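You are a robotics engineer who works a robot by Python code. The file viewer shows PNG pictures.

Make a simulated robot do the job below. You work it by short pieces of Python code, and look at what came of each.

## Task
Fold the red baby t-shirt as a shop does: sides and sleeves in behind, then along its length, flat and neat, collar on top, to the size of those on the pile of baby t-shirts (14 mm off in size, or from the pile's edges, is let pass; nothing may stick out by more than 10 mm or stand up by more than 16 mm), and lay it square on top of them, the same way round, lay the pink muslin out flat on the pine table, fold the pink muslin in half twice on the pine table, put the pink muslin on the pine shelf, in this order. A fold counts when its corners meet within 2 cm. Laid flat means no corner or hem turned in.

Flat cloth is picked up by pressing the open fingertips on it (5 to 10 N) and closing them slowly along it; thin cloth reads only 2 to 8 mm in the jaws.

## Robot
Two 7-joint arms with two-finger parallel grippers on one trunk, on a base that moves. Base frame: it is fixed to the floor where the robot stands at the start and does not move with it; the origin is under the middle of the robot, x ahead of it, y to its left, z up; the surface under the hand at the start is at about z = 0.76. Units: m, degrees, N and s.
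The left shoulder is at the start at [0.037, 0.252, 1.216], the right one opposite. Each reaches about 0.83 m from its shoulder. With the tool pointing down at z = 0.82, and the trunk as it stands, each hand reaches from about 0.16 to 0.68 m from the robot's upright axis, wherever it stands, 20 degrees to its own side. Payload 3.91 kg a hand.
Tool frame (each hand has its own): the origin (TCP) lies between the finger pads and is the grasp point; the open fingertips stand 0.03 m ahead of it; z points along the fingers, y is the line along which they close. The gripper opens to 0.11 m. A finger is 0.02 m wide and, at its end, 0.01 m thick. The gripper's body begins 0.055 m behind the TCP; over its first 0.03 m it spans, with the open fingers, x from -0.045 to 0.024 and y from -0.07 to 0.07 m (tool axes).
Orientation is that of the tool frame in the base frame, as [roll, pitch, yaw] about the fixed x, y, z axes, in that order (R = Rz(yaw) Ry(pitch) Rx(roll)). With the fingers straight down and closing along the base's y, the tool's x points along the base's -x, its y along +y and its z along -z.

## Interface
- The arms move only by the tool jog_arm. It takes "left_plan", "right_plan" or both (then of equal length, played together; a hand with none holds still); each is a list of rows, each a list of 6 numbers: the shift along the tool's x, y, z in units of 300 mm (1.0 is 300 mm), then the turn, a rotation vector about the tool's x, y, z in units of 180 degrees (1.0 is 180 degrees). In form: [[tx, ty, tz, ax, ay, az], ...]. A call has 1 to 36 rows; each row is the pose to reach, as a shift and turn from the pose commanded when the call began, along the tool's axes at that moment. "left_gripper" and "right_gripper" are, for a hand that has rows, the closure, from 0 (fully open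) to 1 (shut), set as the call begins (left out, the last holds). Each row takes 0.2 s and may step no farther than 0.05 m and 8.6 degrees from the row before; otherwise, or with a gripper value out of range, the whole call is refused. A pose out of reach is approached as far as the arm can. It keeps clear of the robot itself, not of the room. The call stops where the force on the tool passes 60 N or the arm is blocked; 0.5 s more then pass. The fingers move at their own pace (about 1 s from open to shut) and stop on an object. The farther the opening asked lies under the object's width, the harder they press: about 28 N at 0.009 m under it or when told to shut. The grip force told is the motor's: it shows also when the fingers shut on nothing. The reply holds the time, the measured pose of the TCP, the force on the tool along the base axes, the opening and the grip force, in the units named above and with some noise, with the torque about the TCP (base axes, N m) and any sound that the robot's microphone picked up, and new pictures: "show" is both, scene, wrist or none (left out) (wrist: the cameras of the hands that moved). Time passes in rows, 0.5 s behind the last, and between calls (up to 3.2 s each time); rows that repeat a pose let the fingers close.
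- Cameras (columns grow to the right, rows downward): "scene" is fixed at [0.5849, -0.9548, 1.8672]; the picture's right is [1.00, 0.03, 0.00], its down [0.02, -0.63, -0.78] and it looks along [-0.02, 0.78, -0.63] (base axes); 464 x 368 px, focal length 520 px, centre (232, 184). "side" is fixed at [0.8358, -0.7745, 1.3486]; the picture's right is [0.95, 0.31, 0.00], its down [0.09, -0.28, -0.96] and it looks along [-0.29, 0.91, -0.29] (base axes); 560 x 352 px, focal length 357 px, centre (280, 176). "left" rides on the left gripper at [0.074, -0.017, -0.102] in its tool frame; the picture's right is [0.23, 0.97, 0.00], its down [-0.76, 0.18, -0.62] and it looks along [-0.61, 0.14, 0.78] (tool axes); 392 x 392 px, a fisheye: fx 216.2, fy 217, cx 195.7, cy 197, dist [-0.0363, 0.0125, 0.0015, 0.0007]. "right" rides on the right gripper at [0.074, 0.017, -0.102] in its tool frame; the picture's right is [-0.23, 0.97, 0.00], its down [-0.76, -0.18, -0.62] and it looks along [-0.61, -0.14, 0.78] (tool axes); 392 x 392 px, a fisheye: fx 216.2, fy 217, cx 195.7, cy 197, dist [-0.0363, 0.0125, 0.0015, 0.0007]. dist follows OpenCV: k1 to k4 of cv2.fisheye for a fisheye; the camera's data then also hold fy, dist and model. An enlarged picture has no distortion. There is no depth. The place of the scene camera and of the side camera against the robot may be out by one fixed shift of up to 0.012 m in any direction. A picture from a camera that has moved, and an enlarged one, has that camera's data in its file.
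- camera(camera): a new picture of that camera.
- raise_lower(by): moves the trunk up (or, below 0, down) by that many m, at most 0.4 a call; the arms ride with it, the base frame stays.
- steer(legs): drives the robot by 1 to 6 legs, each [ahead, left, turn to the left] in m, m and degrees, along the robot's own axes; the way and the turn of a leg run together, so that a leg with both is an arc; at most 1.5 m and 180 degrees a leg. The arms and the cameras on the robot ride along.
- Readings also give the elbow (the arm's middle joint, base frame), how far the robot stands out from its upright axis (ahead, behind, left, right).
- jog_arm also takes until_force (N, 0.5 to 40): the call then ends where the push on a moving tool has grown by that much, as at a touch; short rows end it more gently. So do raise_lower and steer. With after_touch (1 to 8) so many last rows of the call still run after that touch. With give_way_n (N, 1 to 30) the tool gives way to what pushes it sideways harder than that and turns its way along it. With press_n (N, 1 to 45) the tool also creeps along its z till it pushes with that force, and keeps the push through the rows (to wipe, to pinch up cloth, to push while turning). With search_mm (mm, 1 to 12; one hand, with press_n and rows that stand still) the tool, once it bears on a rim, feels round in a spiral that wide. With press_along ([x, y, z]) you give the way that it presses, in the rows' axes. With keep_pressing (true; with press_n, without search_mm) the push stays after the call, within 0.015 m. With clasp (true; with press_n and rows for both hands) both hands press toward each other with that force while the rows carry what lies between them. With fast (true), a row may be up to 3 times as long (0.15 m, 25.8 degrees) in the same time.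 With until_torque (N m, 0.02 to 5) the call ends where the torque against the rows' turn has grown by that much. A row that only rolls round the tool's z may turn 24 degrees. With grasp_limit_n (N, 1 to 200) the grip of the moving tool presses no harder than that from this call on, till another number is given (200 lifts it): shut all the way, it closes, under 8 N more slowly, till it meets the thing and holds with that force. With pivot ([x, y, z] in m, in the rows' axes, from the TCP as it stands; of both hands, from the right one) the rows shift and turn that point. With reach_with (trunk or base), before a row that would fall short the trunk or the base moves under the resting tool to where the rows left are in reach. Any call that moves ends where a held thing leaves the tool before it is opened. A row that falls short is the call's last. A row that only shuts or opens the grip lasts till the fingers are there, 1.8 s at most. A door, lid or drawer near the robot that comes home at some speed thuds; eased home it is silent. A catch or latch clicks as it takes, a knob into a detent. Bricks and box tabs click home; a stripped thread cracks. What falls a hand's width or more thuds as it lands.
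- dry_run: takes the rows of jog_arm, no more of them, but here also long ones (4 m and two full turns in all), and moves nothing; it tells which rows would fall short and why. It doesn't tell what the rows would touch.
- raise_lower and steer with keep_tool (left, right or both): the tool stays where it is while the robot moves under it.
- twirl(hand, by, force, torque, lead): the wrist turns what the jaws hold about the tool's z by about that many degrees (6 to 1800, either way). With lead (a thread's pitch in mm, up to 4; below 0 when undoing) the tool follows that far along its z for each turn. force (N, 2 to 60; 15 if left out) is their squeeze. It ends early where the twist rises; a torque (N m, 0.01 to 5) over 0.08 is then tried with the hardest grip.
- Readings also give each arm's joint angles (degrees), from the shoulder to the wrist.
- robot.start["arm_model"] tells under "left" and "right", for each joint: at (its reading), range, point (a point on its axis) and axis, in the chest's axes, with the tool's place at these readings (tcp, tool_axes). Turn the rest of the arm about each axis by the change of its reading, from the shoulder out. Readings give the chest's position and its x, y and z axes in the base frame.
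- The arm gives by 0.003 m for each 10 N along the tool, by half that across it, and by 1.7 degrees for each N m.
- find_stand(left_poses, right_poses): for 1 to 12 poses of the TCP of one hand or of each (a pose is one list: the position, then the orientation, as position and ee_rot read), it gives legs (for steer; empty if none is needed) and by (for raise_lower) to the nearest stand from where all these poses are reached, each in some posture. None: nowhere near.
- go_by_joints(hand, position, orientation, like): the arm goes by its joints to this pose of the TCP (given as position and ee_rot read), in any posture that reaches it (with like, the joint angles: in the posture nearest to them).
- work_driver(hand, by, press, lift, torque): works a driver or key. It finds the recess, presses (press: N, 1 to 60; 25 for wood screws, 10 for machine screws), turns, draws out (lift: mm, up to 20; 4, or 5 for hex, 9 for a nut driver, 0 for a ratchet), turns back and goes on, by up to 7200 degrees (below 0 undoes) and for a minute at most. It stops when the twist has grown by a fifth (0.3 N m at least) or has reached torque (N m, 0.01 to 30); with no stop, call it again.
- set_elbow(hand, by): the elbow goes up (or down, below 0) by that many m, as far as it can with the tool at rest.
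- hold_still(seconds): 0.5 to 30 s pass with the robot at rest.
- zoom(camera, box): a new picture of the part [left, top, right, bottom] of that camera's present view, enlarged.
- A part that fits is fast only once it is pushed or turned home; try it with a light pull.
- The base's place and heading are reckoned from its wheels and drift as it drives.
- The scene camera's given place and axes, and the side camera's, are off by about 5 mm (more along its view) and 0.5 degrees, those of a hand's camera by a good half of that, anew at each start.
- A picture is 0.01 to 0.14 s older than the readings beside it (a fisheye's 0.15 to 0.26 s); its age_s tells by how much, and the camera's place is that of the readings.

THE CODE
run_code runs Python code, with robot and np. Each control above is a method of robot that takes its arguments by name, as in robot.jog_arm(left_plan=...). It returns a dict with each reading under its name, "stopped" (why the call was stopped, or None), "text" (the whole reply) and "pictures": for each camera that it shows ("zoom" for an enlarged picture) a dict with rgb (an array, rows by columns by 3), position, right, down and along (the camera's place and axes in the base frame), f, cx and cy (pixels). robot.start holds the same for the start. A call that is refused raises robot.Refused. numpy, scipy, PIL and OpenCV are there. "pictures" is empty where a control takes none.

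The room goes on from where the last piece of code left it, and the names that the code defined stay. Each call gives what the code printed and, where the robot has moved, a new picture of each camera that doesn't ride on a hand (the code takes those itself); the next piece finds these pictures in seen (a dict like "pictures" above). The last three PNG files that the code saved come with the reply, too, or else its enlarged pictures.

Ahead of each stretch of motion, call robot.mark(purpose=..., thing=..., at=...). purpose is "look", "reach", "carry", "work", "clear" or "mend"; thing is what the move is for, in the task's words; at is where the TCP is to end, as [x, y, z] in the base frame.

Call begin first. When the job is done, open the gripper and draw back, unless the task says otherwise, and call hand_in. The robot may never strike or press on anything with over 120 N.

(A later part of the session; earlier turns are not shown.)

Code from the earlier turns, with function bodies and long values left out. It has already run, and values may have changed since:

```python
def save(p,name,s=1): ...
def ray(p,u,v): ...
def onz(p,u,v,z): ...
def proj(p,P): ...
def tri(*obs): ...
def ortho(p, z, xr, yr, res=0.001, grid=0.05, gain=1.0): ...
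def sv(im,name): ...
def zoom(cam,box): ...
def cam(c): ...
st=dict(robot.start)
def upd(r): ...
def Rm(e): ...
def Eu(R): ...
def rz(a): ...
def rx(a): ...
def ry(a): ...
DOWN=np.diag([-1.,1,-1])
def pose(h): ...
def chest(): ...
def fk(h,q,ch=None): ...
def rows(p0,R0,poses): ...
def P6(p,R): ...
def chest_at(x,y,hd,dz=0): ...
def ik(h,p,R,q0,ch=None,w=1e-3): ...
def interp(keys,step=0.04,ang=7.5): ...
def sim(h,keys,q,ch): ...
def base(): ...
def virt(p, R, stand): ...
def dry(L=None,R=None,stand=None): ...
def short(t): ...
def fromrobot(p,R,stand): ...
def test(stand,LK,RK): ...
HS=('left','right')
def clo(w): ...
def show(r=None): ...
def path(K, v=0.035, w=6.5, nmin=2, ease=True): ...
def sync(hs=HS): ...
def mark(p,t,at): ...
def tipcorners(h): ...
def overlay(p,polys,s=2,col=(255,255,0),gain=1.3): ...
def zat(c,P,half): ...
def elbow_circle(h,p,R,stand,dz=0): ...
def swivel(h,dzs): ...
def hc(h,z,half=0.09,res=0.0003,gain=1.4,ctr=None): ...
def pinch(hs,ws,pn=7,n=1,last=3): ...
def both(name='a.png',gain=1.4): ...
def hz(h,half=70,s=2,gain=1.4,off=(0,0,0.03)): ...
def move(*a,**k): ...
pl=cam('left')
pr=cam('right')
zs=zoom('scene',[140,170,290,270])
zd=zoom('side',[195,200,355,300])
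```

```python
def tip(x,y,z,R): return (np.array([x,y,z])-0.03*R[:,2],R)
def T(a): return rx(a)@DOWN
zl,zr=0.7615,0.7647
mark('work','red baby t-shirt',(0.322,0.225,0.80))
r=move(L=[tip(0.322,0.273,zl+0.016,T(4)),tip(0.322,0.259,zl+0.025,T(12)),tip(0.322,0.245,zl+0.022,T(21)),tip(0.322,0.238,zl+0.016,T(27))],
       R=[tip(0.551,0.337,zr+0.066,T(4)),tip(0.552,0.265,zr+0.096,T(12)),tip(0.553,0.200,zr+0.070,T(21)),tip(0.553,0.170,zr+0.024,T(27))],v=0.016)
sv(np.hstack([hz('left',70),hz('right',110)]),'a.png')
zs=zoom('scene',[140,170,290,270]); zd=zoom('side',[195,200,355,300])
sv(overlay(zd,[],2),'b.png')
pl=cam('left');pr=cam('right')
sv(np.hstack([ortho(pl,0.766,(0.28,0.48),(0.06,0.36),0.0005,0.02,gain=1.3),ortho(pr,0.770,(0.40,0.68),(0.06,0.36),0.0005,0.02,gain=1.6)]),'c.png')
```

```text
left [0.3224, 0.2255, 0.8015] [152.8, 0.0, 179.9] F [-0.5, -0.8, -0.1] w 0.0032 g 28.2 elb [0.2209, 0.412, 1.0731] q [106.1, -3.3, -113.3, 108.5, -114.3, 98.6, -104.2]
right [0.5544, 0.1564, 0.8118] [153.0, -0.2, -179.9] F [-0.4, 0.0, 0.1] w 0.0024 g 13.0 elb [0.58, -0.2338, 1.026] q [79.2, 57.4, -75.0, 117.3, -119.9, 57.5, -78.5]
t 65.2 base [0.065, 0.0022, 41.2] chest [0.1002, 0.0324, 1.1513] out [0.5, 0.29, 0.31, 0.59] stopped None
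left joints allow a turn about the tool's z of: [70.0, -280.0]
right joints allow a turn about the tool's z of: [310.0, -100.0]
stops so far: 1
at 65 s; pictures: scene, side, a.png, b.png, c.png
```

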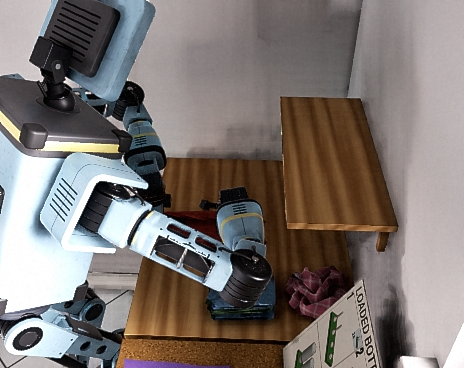

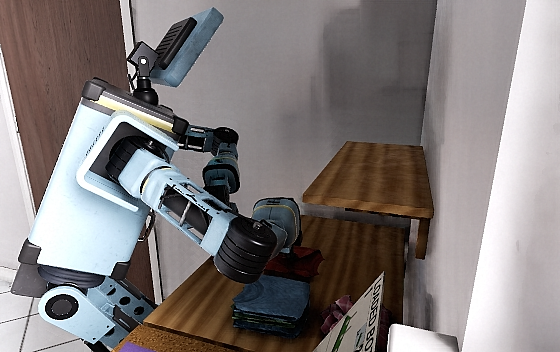

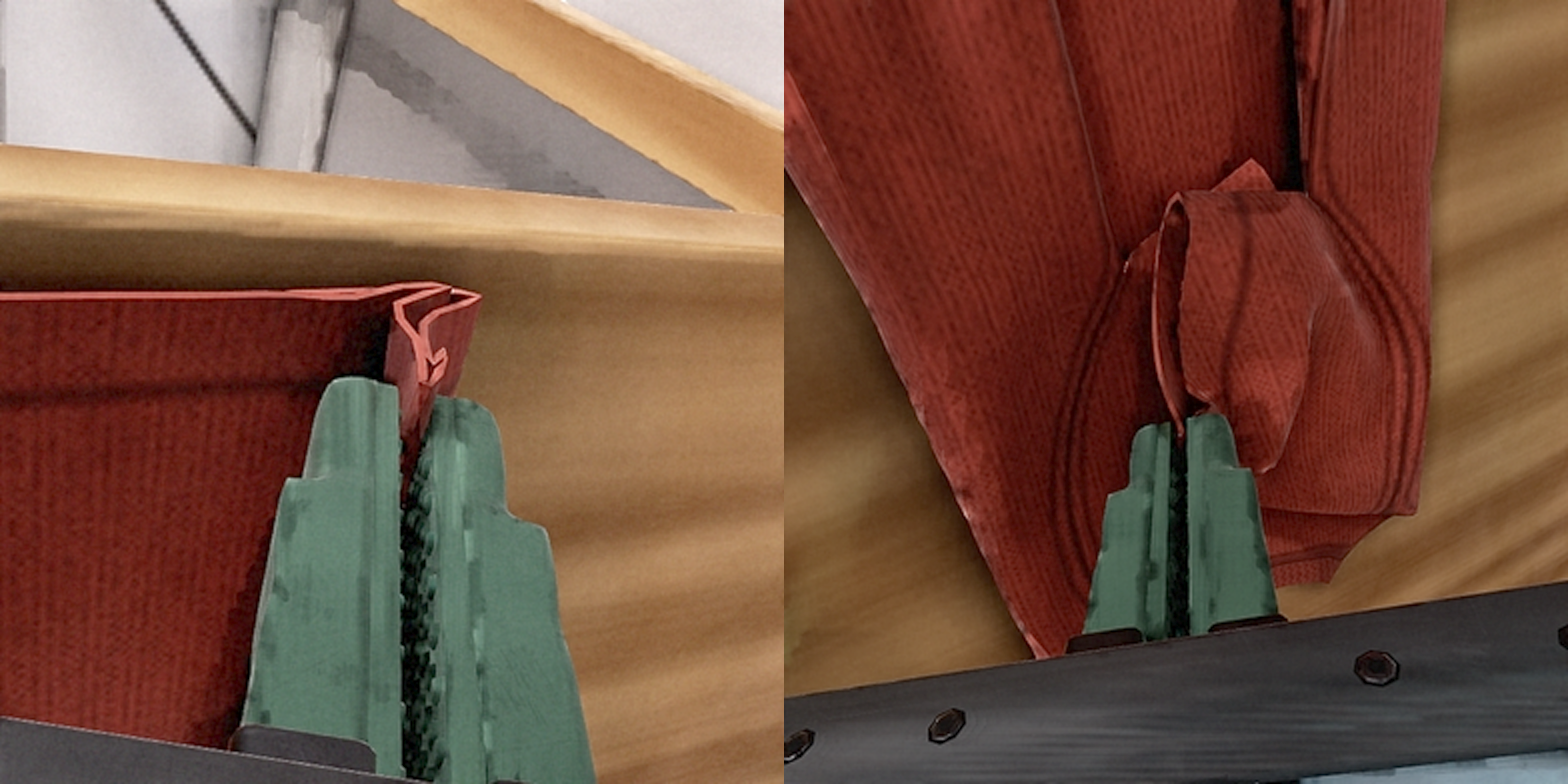

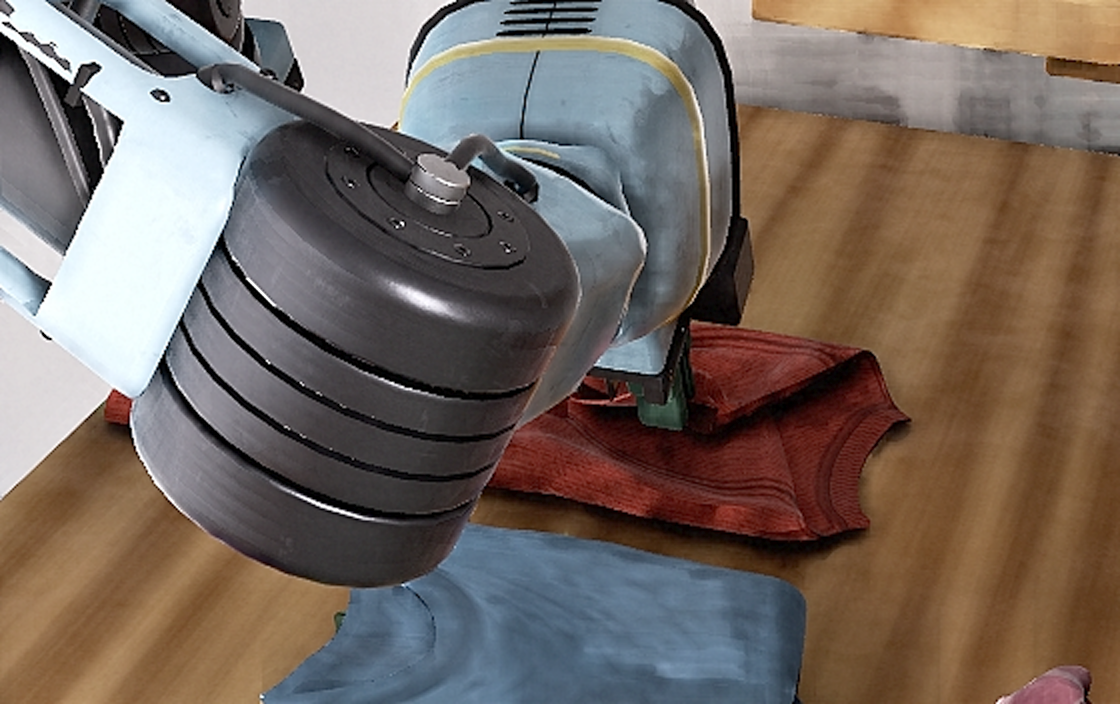

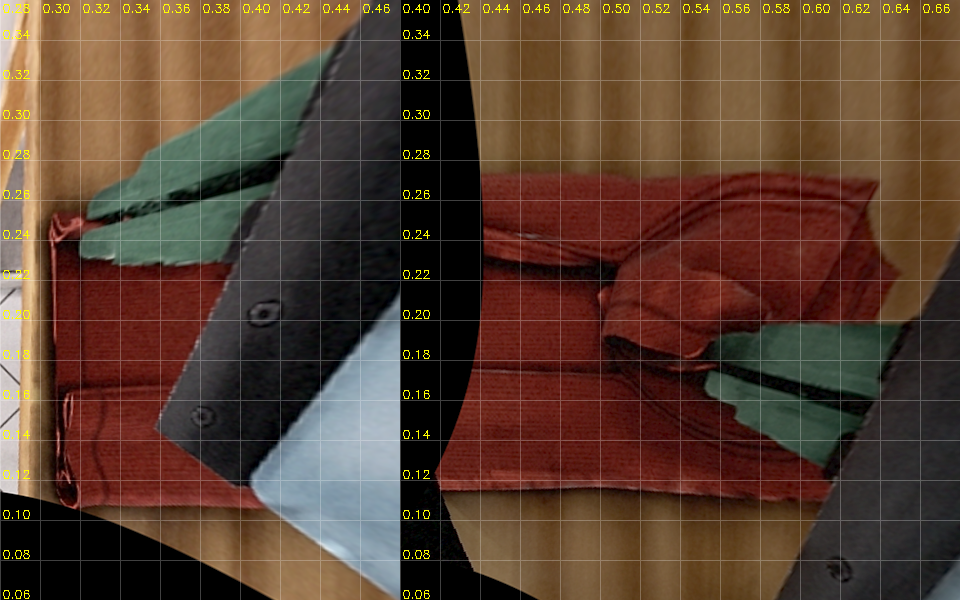

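```python
r=move(L=[tip(0.322,0.231,zl+0.014,T(30))],R=[tip(0.553,0.155,zr+0.023,T(30))],v=0.006)
sv(np.hstack([hz('left',70),hz('right',110)]),'a.png')
pl=cam('left');pr=cam('right')
sv(np.hstack([ortho(pl,0.766,(0.28,0.48),(0.06,0.36),0.0005,0.02,gain=1.3),ortho(pr,0.772,(0.40,0.68),(0.06,0.36),0.0005,0.02,gain=1.6)]),'c.png')
```

```text
left [0.3213, 0.2155, 0.8014] [150.2, -0.1, 179.8] F [-0.5, -0.8, 0.1] w 0.0032 g 28.1 elb [0.2301, 0.3968, 1.0701] q [105.7, -6.2, -114.0, 107.3, -114.0, 101.0, -102.5]
right [0.5529, 0.1402, 0.8137] [150.2, -0.2, -179.9] F [-0.1, 0.0, -0.1] w 0.0024 g 12.4 elb [0.5739, -0.2568, 1.032] q [77.0, 61.5, -74.5, 120.1, -120.8, 53.0, -78.9]
t 66.5 base [0.065, 0.0022, 41.2] chest [0.1003, 0.0322, 1.1513] out [0.49, 0.29, 0.31, 0.6] stopped None
left joints allow a turn about the tool's z of: [70.0, -280.0]
right joints allow a turn about the tool's z of: [310.0, -100.0]
stops so far: 1
at 67 s; pictures: scene, side, a.png, c.png
```

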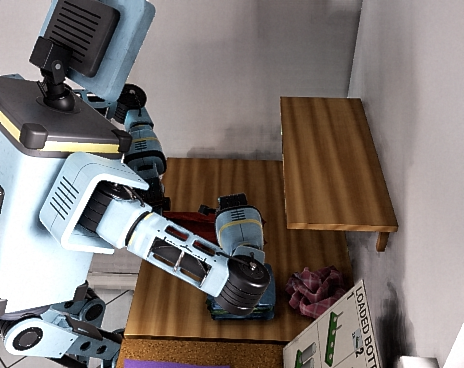

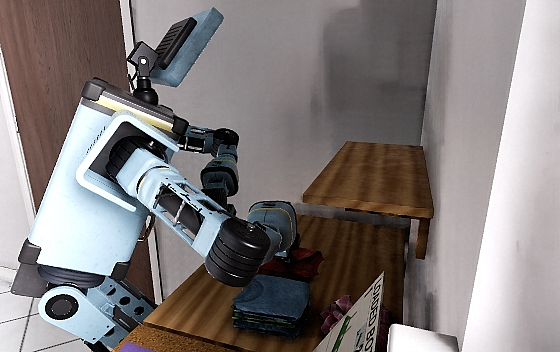

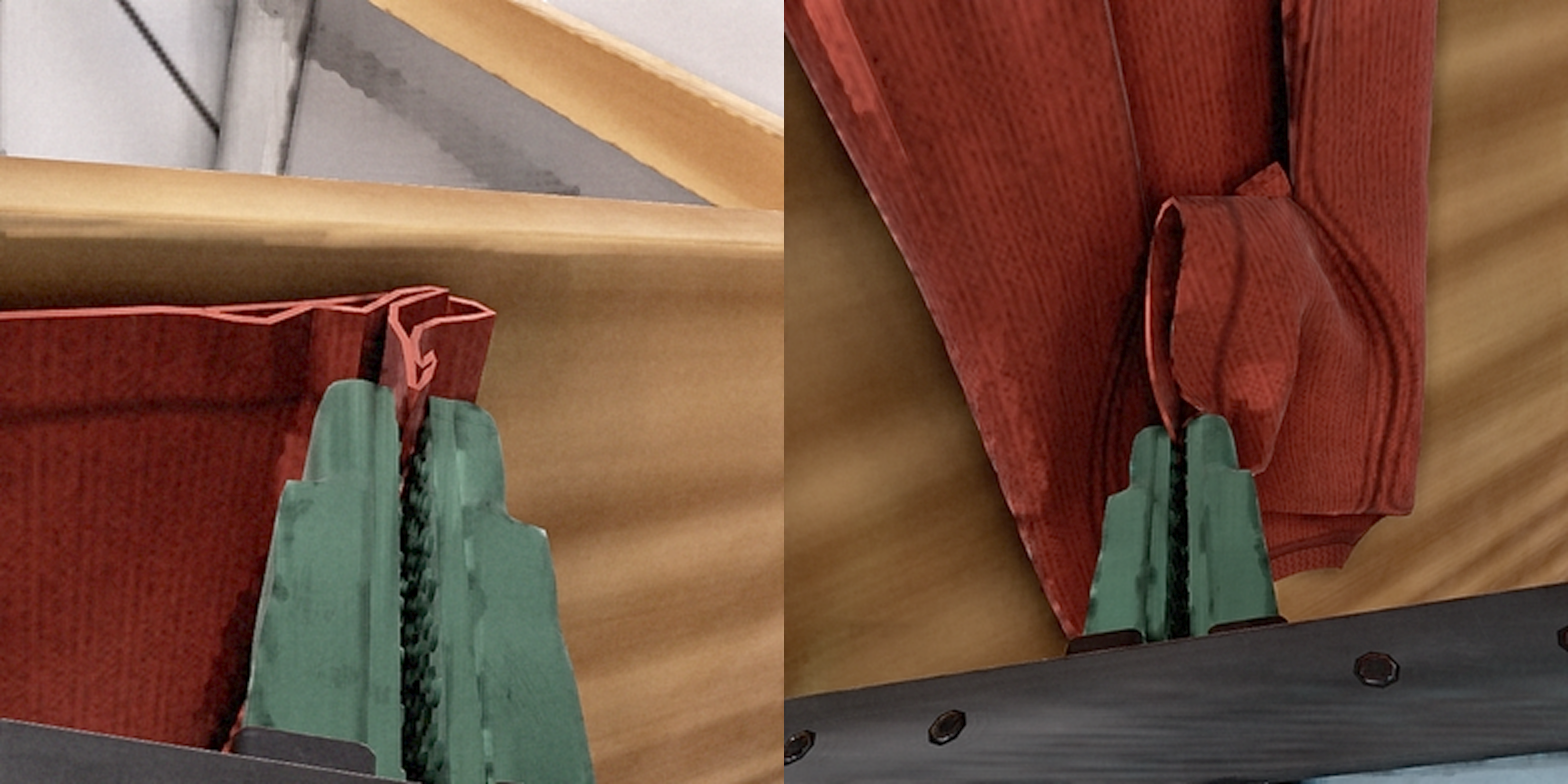

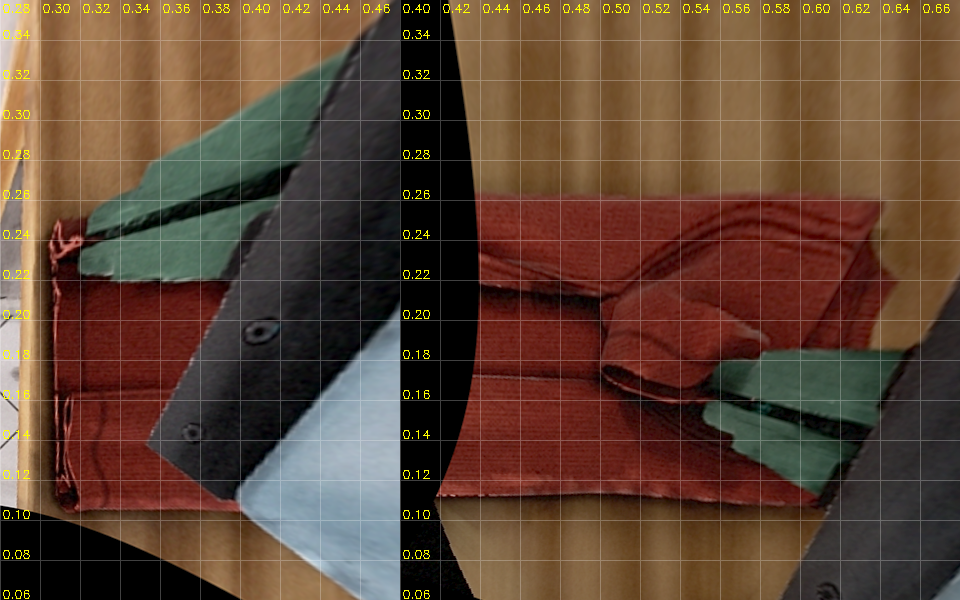

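```python
mark('clear','red baby t-shirt',(0.322,0.21,0.83))
r=move(L=[tip(0.322,0.223,zl+0.016,T(26))],R=[tip(0.553,0.146,zr+0.026,T(26))],v=0.005,gl=0.026,gr=0.03,check=False)
sv(np.hstack([hz('left',70),hz('right',110)]),'a.png')
```

```text
left [0.322, 0.2103, 0.8041] [153.8, 0.0, -179.7] F [-0.7, -0.8, -0.2] w 0.0259 g 0.1 elb [0.2261, 0.404, 1.07] q [105.5, -4.8, -112.3, 108.2, -113.4, 99.1, -102.9]
right [0.5533, 0.1323, 0.8174] [153.8, 0.3, -179.9] F [-0.2, 0.0, 0.0] w 0.0297 g 0.0 elb [0.576, -0.2559, 1.036] q [78.5, 61.4, -74.6, 120.9, -119.7, 57.6, -78.6]
t 67.7 base [0.065, 0.0022, 41.2] chest [0.1002, 0.0324, 1.1513] out [0.48, 0.29, 0.31, 0.6] stopped None
left joints allow a turn about the tool's z of: [70.0, -280.0]
right joints allow a turn about the tool's z of: [310.0, -100.0]
stops so far: 1
at 68 s; pictures: scene, side, a.png
```

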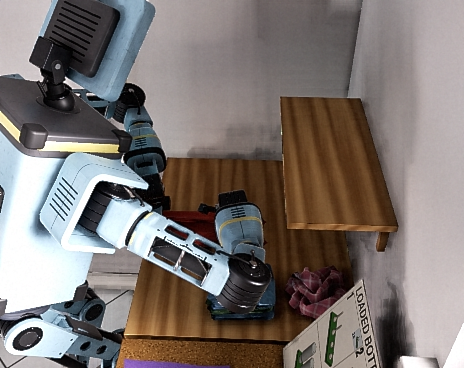

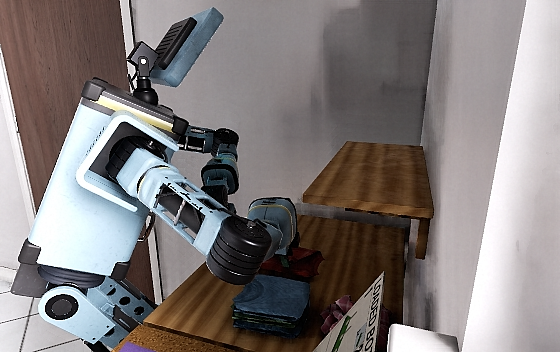

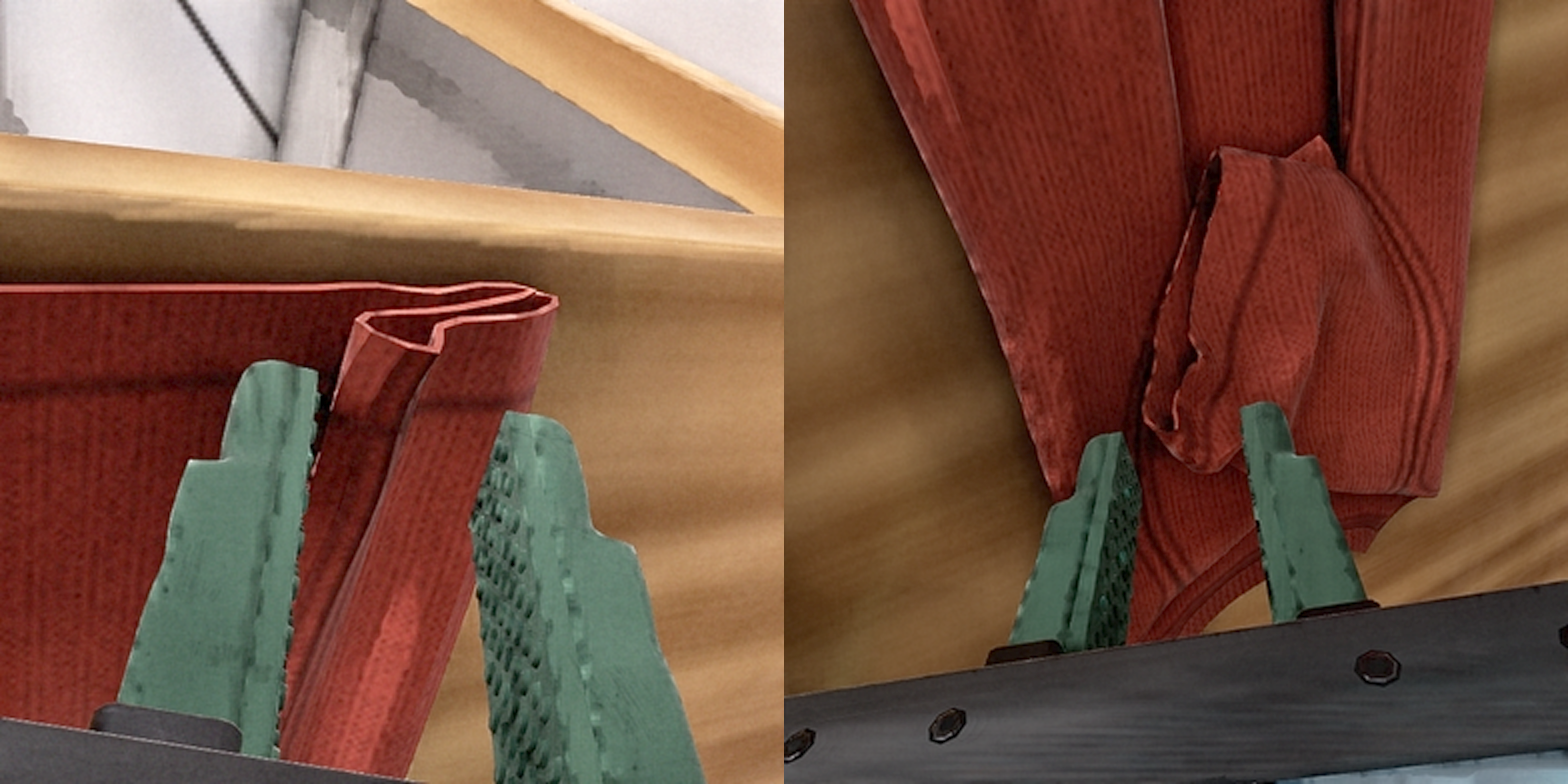

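```python
r=move(L=[tip(0.322,0.216,zl+0.045,T(20)),((0.335,0.235,0.90),DOWN)],R=[tip(0.553,0.138,zr+0.055,T(20)),((0.545,0.20,0.905),DOWN)],v=0.03)
zs=zoom('scene',[140,170,290,270]); zd=zoom('side',[195,200,355,300])
sv(overlay(zd,[],2),'b.png')
pl=cam('left');pr=cam('right')
sv(np.hstack([ortho(pl,0.766,(0.28,0.52),(0.06,0.32),0.0004,0.02,gain=1.3),ortho(pr,0.772,(0.40,0.68),(0.06,0.32),0.0004,0.02,gain=1.6)]),'c.png')
sv(overlay(zoom('side',[270,235,330,275]),[],2),'a.png')
```

```text
left [0.3353, 0.2349, 0.9011] [180.0, 0.1, 179.7] F [0.0, 0.1, 0.4] w 0.0259 g 0.1 elb [0.16, 0.4889, 1.1009] q [109.4, 14.1, -92.9, 115.9, -98.0, 88.8, -119.5]
right [0.5445, 0.2001, 0.905] [-179.8, 0.0, 179.7] F [0.0, -0.6, -0.2] w 0.0297 g 0.0 elb [0.601, -0.1009, 1.063] q [98.4, 37.2, -75.1, 104.8, -102.7, 97.4, -73.6]
t 69.6 base [0.065, 0.0022, 41.2] chest [0.1002, 0.0322, 1.1513] out [0.54, 0.29, 0.36, 0.5] stopped None
left joints allow a turn about the tool's z of: [50.0, -300.0]
right joints allow a turn about the tool's z of: [250.0, -100.0]
stops so far: 1
at 70 s; pictures: scene, side, b.png, c.png, a.png
```

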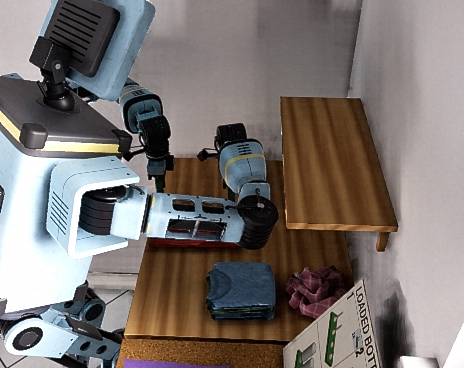

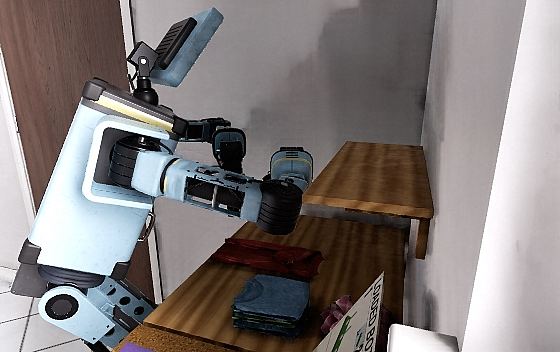

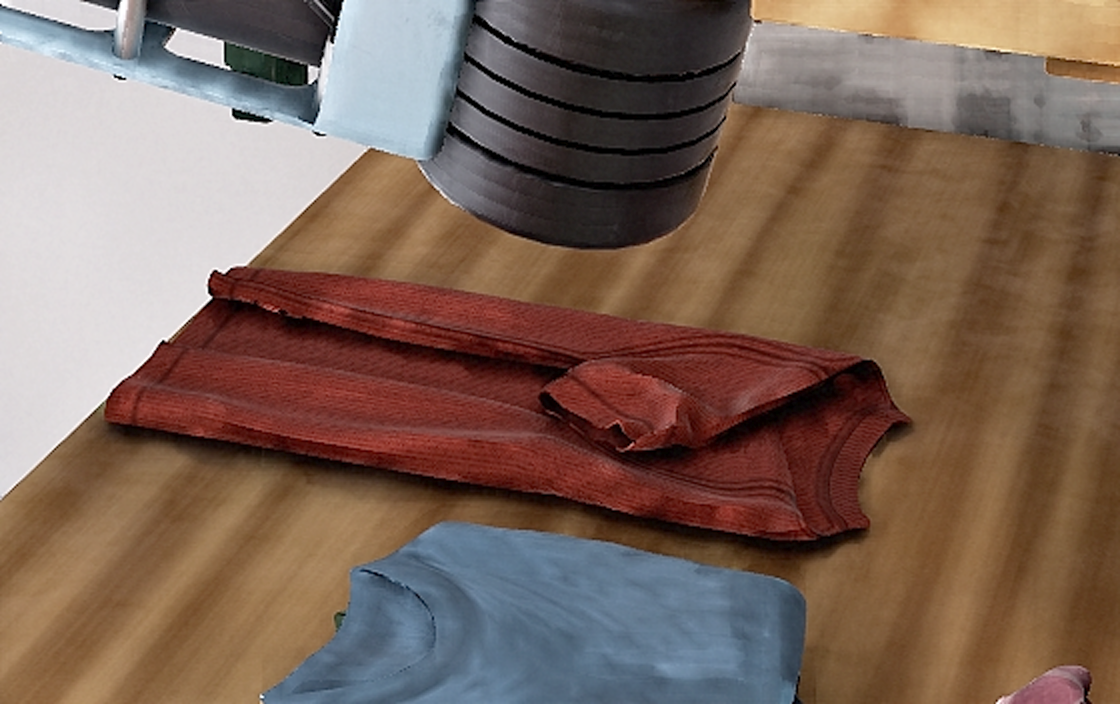

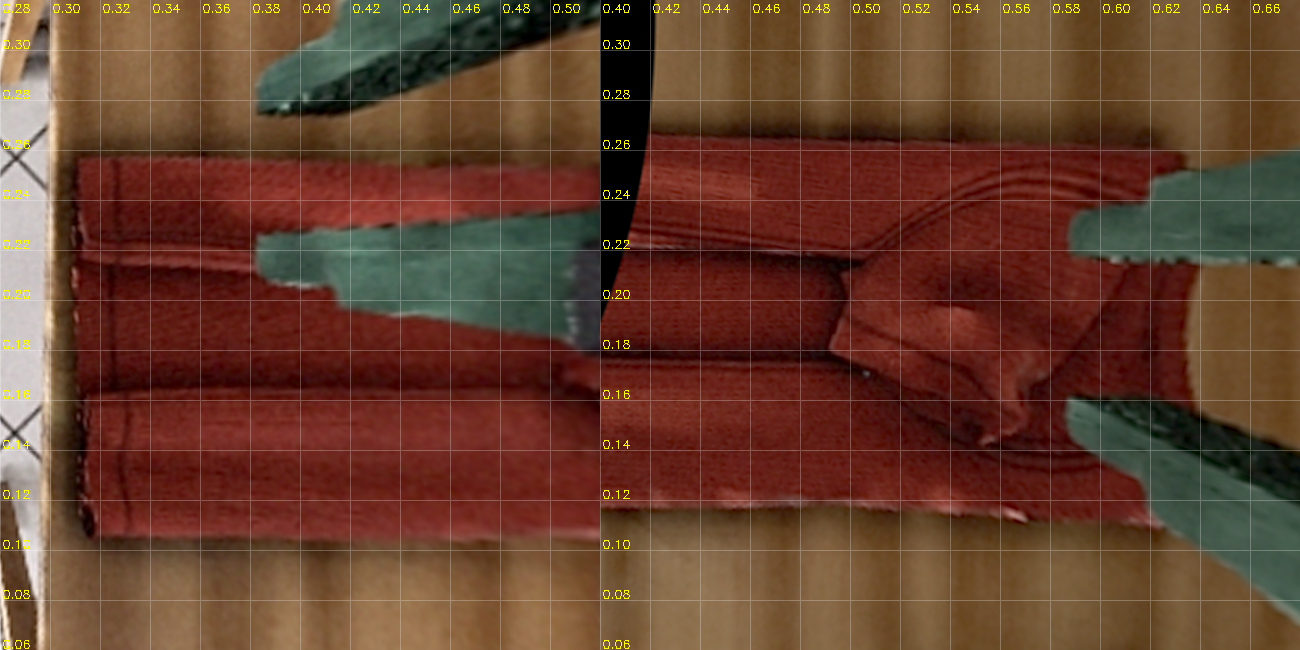

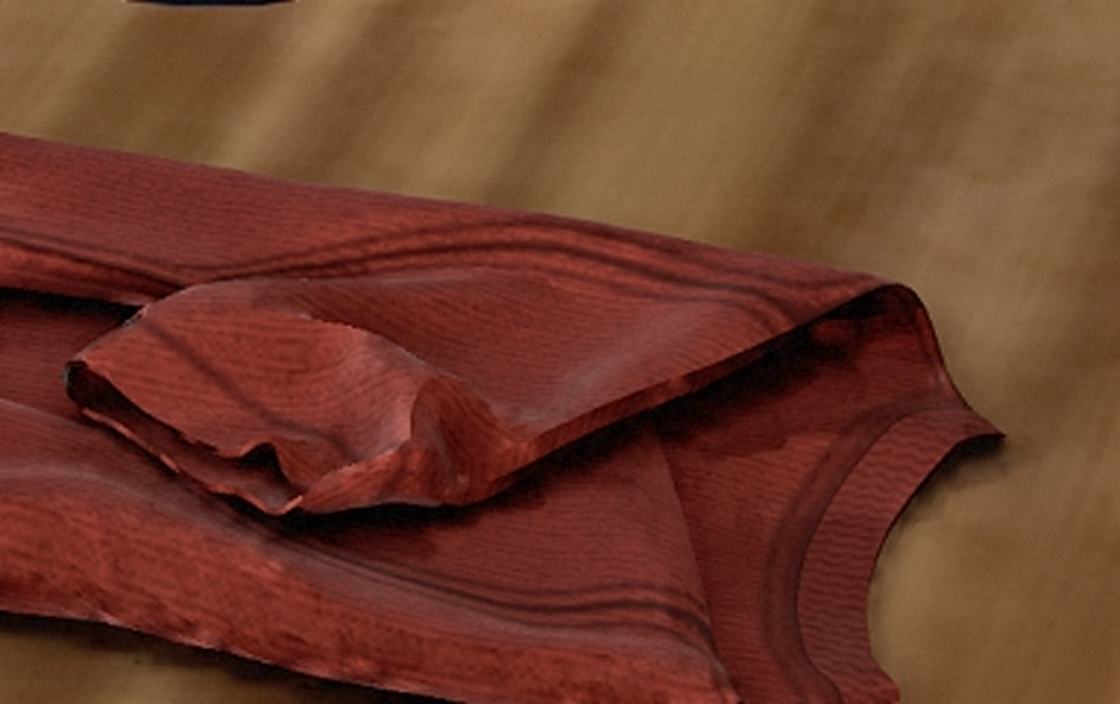

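```python
def hgt(p,u,v,y):
    o,d=ray(p,u,v); return (o+d*(y-o[1])/d[1]).round(4)
print('bulge',hgt(zd,310,182,0.200),'shoulder loop',hgt(zd,434,180,0.262),'sleeve tip',hgt(zd,314,226,0.152),'collar tip',hgt(zd,456,211,0.233),'hem flap',hgt(zd,108,136,0.233))
sv(np.vstack([ortho(zd,0.754,(0.28,0.68),(0.08,0.32),0.0004,0.02,gain=1.3)]),'a.png')
a=overlay(zoom('left',[20,40,260,280]),[],2,gain=1.3); b=overlay(zoom('right',[100,20,340,260]),[],2,gain=1.5)
sv(np.hstack([a,b]),'b.png')
```

```text
bulge [0.5315 0.2    0.7795] shoulder loop [0.6342 0.262  0.7664] sleeve tip [0.5503 0.152  0.7649] collar tip [0.6613 0.233  0.7546] hem flap [0.3109 0.233  0.7752]
at 70 s; pictures: a.png, b.png
```

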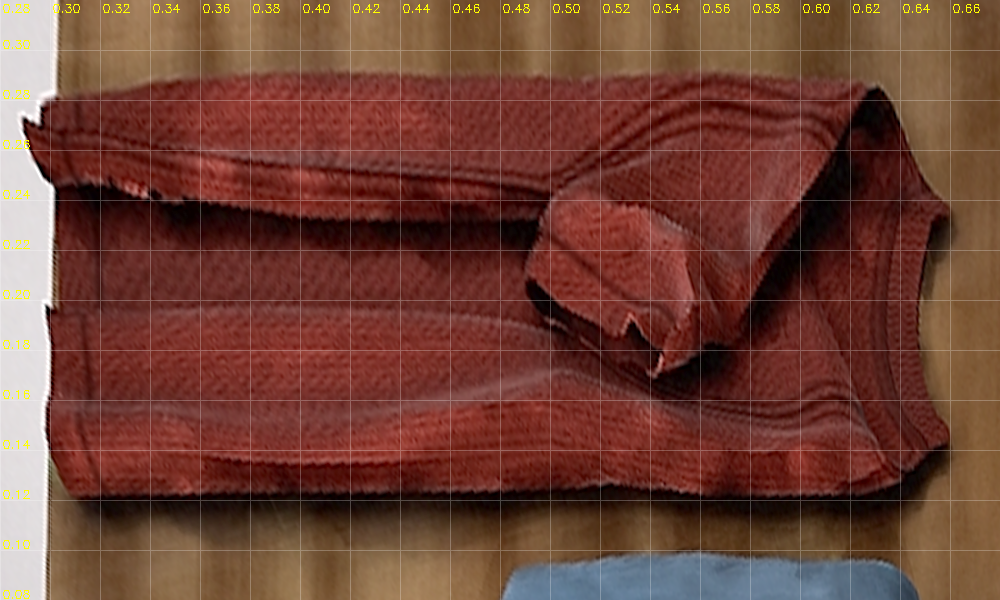

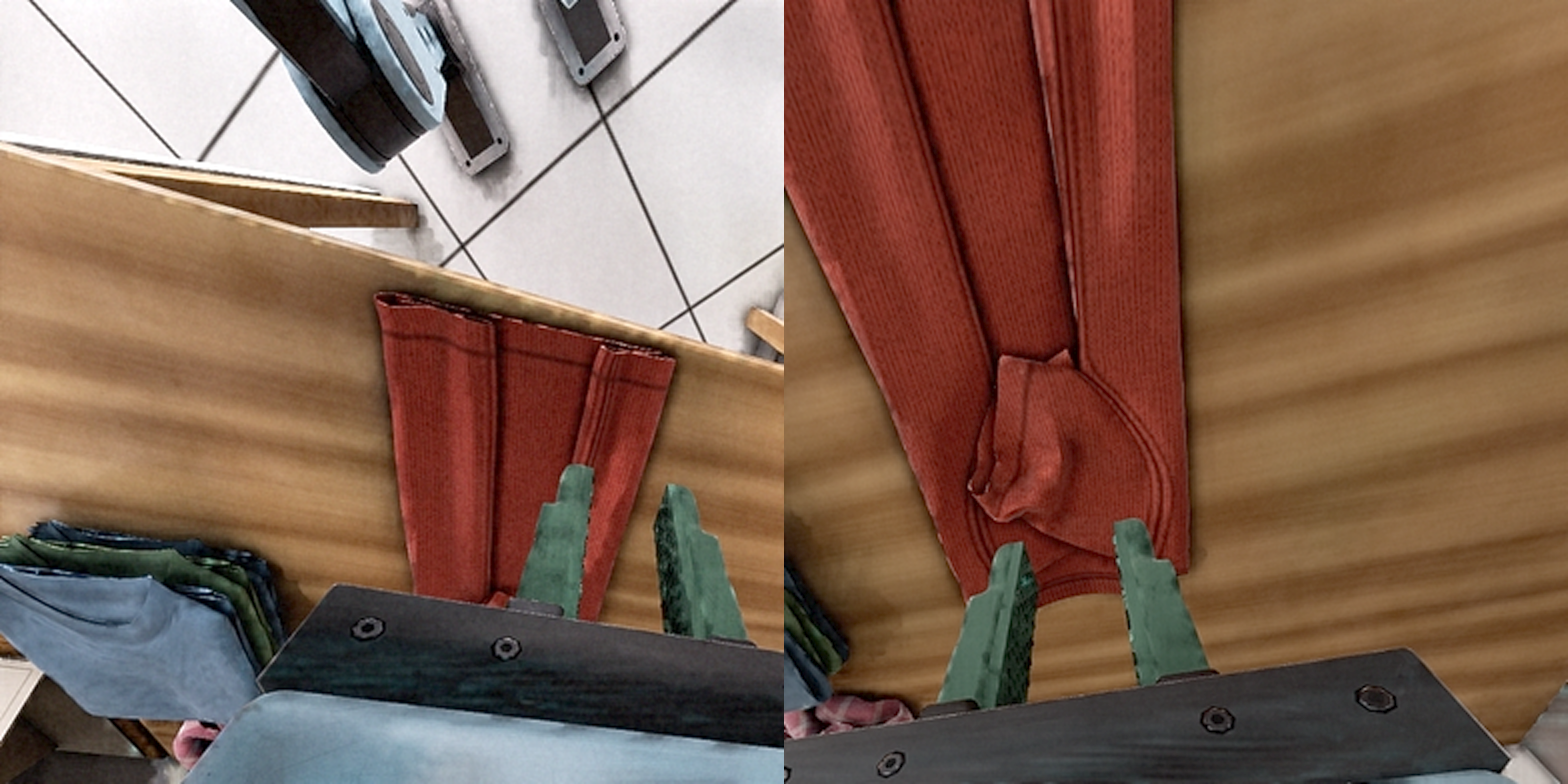

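```python
mark('work','red baby t-shirt',(0.548,0.15,0.805))
r=move(L=[tip(0.325,0.232,zl+0.04,DOWN),tip(0.323,0.231,zl+0.018,DOWN),tip(0.322,0.228,zl+0.006,DOWN),tip(0.322,0.226,zl+0.003,DOWN)],
       R=[tip(0.548,0.215,zr+0.04,DOWN),tip(0.548,0.205,zr+0.012,DOWN),tip(0.549,0.18,zr+0.009,DOWN),tip(0.551,0.152,zr+0.008,DOWN)],v=0.014,gl=0.004,gr=0.004)
a=np.hstack([hz('left',70),hz('right',110)])
r=move(L=[tip(0.322,0.226,zl+0.045,DOWN)],R=[tip(0.551,0.150,zr+0.045,DOWN)],v=0.025,quiet=True)
b=np.hstack([hz('left',70),hz('right',110)])
sv(a,'a.png');sv(b,'b.png')
zd=zoom('side',[195,200,355,300]); sv(overlay(zd,[],2),'c.png')
```

```text
left [0.3218, 0.2259, 0.7947] [179.9, 0.1, -179.9] F [-0.2, 0.7, 2.5] w 0.0038 g 0.1 elb [0.152, 0.4771, 1.041] q [99.5, 13.3, -102.7, 112.5, -111.7, 81.6, -118.6]
right [0.5511, 0.1527, 0.8032] [179.6, 0.0, -179.9] F [-0.3, -0.2, 0.2] w 0.0032 g 0.0 elb [0.592, -0.153, 1.0241] q [88.0, 44.4, -79.9, 107.1, -112.1, 85.9, -77.3]
t 72.7 base [0.065, 0.0022, 41.2] chest [0.1002, 0.0323, 1.1513] out [0.52, 0.29, 0.36, 0.53] stopped None
left joints allow a turn about the tool's z of: [60.0, -310.0]
right joints allow a turn about the tool's z of: [270.0, -100.0]
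stops so far: 1
at 74 s; pictures: scene, side, a.png, b.png, c.png
```

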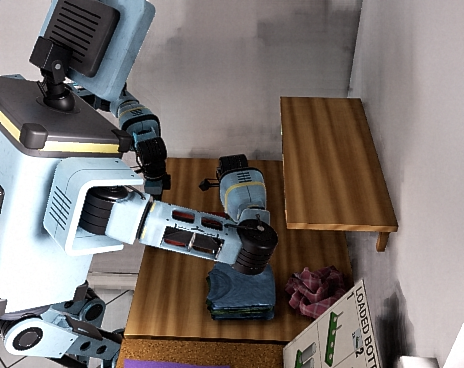

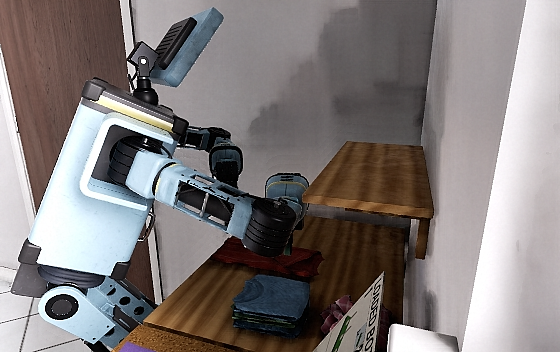

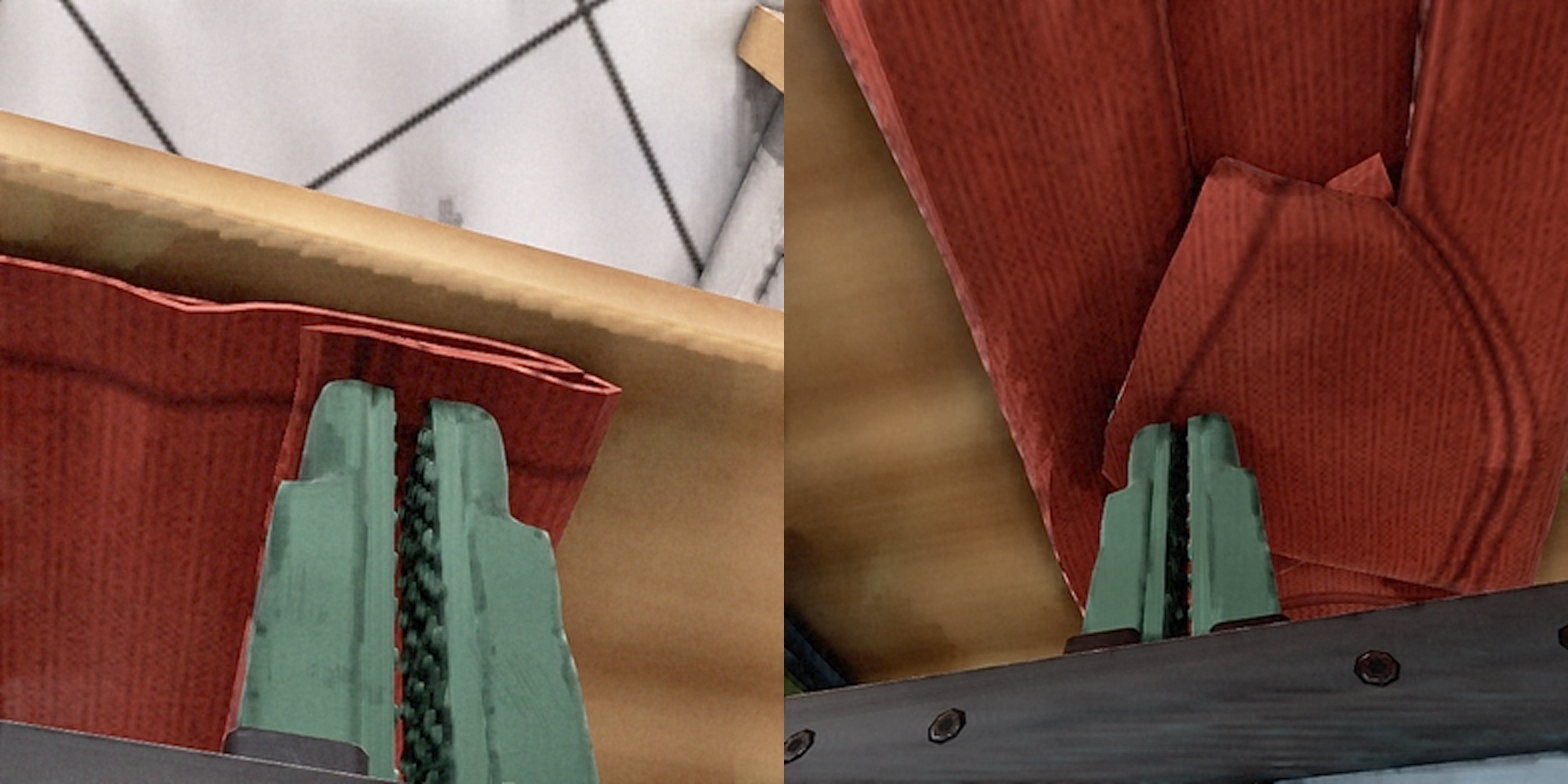

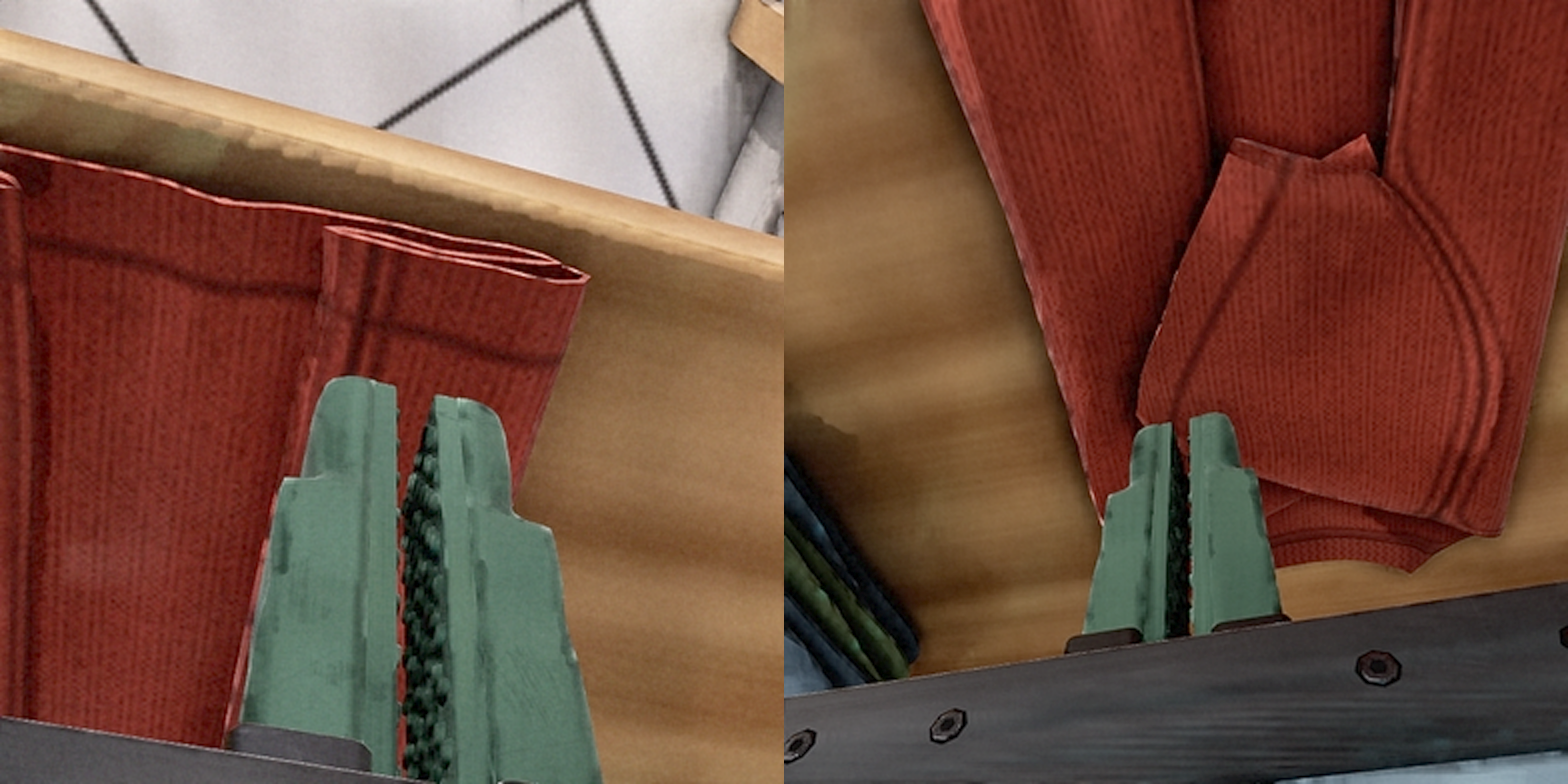

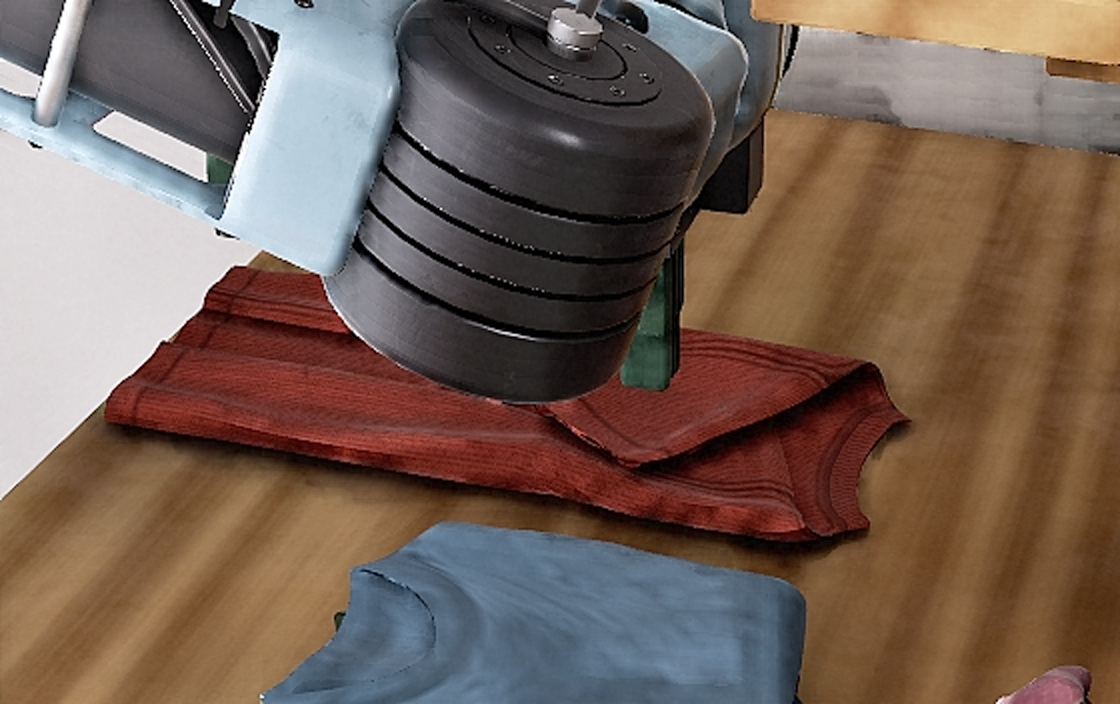

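```python
mark('work','red baby t-shirt',(0.325,0.117,0.795))
TLs=T(-8)
L1=[tip(0.326,0.135,zl+0.04,TLs),tip(0.326,0.119,zl+0.02,TLs),tip(0.326,0.117,zl+0.004,TLs)]
R1=[tip(0.50,0.13,zr+0.045,DOWN),tip(0.495,0.127,zr+0.022,DOWN),tip(0.495,0.125,zr+0.003,DOWN)]
r=move(L=L1,R=R1,v=0.018)
if r:
    a=np.hstack([hz('left',70),hz('right',110)])
    L2=[tip(0.33,0.117,zl+0.028,TLs),tip(0.40,0.119,zl+0.028,TLs),tip(0.405,0.117,zl+0.004,TLs)]
    R2=[tip(0.50,0.125,zr+0.028,DOWN),tip(0.57,0.122,zr+0.028,DOWN),tip(0.575,0.120,zr+0.003,DOWN)]
    r=move(L=L2,R=R2,v=0.018)
    r=move(L=[tip(0.405,0.125,zl+0.04,TLs),((0.39,0.17,0.875),DOWN)],R=[tip(0.575,0.12,zr+0.04,DOWN),((0.56,0.10,0.88),DOWN)],v=0.03)
    sv(a,'a.png'); both('b.png')
    zd=zoom('side',[195,200,355,300]); sv(overlay(zd,[],2),'c.png')
```

```text
left [0.3266, 0.1211, 0.7964] [-172.1, -0.3, -179.9] F [-0.1, 0.5, 4.6] w 0.0042 g 0.2 elb [0.1921, 0.4231, 1.0151] q [95.0, 1.8, -101.0, 109.2, -110.8, 79.4, -111.3]
right [0.4946, 0.1246, 0.7977] [-179.8, 0.0, -179.9] F [-0.1, -0.2, 1.0] w 0.0032 g 0.1 elb [0.589, -0.1669, 1.0179] q [85.9, 46.3, -82.8, 118.7, -115.4, 87.0, -67.2]
t 76.4 base [0.065, 0.0022, 41.2] chest [0.1002, 0.0324, 1.1508] out [0.46, 0.29, 0.31, 0.54] stopped None
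left joints allow a turn about the tool's z of: [60.0, -310.0]
right joints allow a turn about the tool's z of: [260.0, -110.0]
stops so far: 1
left [0.405, 0.1212, 0.7957] [-171.7, 0.1, -179.9] F [-1.3, 0.7, 5.5] w 0.0038 g 0.0 elb [0.2169, 0.3909, 1.023] q [95.8, -5.2, -98.0, 91.1, -106.2, 77.7, -123.1]
right [0.5754, 0.1202, 0.798] [179.7, 0.1, -179.9] F [0.0, -0.4, 1.6] w 0.0032 g 0.0 elb [0.5931, -0.186, 1.0321] q [87.3, 50.2, -80.0, 107.9, -111.4, 83.4, -81.6]
t 78.7 base [0.065, 0.0022, 41.2] chest [0.0999, 0.0324, 1.1508] out [0.51, 0.29, 0.31, 0.56] stopped None
left joints allow a turn about the tool's z of: [50.0, -310.0]
right joints allow a turn about the tool's z of: [270.0, -90.0]
stops so far: 1
left [0.3897, 0.1703, 0.8733] [179.7, 0.1, -179.9] F [0.3, -0.3, -0.1] w 0.0038 g 0.0 elb [0.2148, 0.4239, 1.0801] q [106.0, -0.6, -94.2, 101.2, -101.2, 88.2, -118.8]
right [0.5599, 0.1004, 0.8796] [-179.8, 0.0, 179.6] F [-0.2, -0.4, -0.4] w 0.0032 g 0.0 elb [0.5999, -0.2048, 1.068] q [94.4, 55.0, -76.7, 118.4, -103.2, 91.8, -76.7]
t 80.4 base [0.065, 0.0022, 41.2] chest [0.1001, 0.0323, 1.1504] out [0.49, 0.29, 0.31, 0.58] stopped None
left joints allow a turn about the tool's z of: [50.0, -300.0]
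right joints allow a turn about the tool's z of: [250.0, -90.0]
stops so far: 1
at 80 s; pictures: scene, side, a.png, b.png, c.png
```

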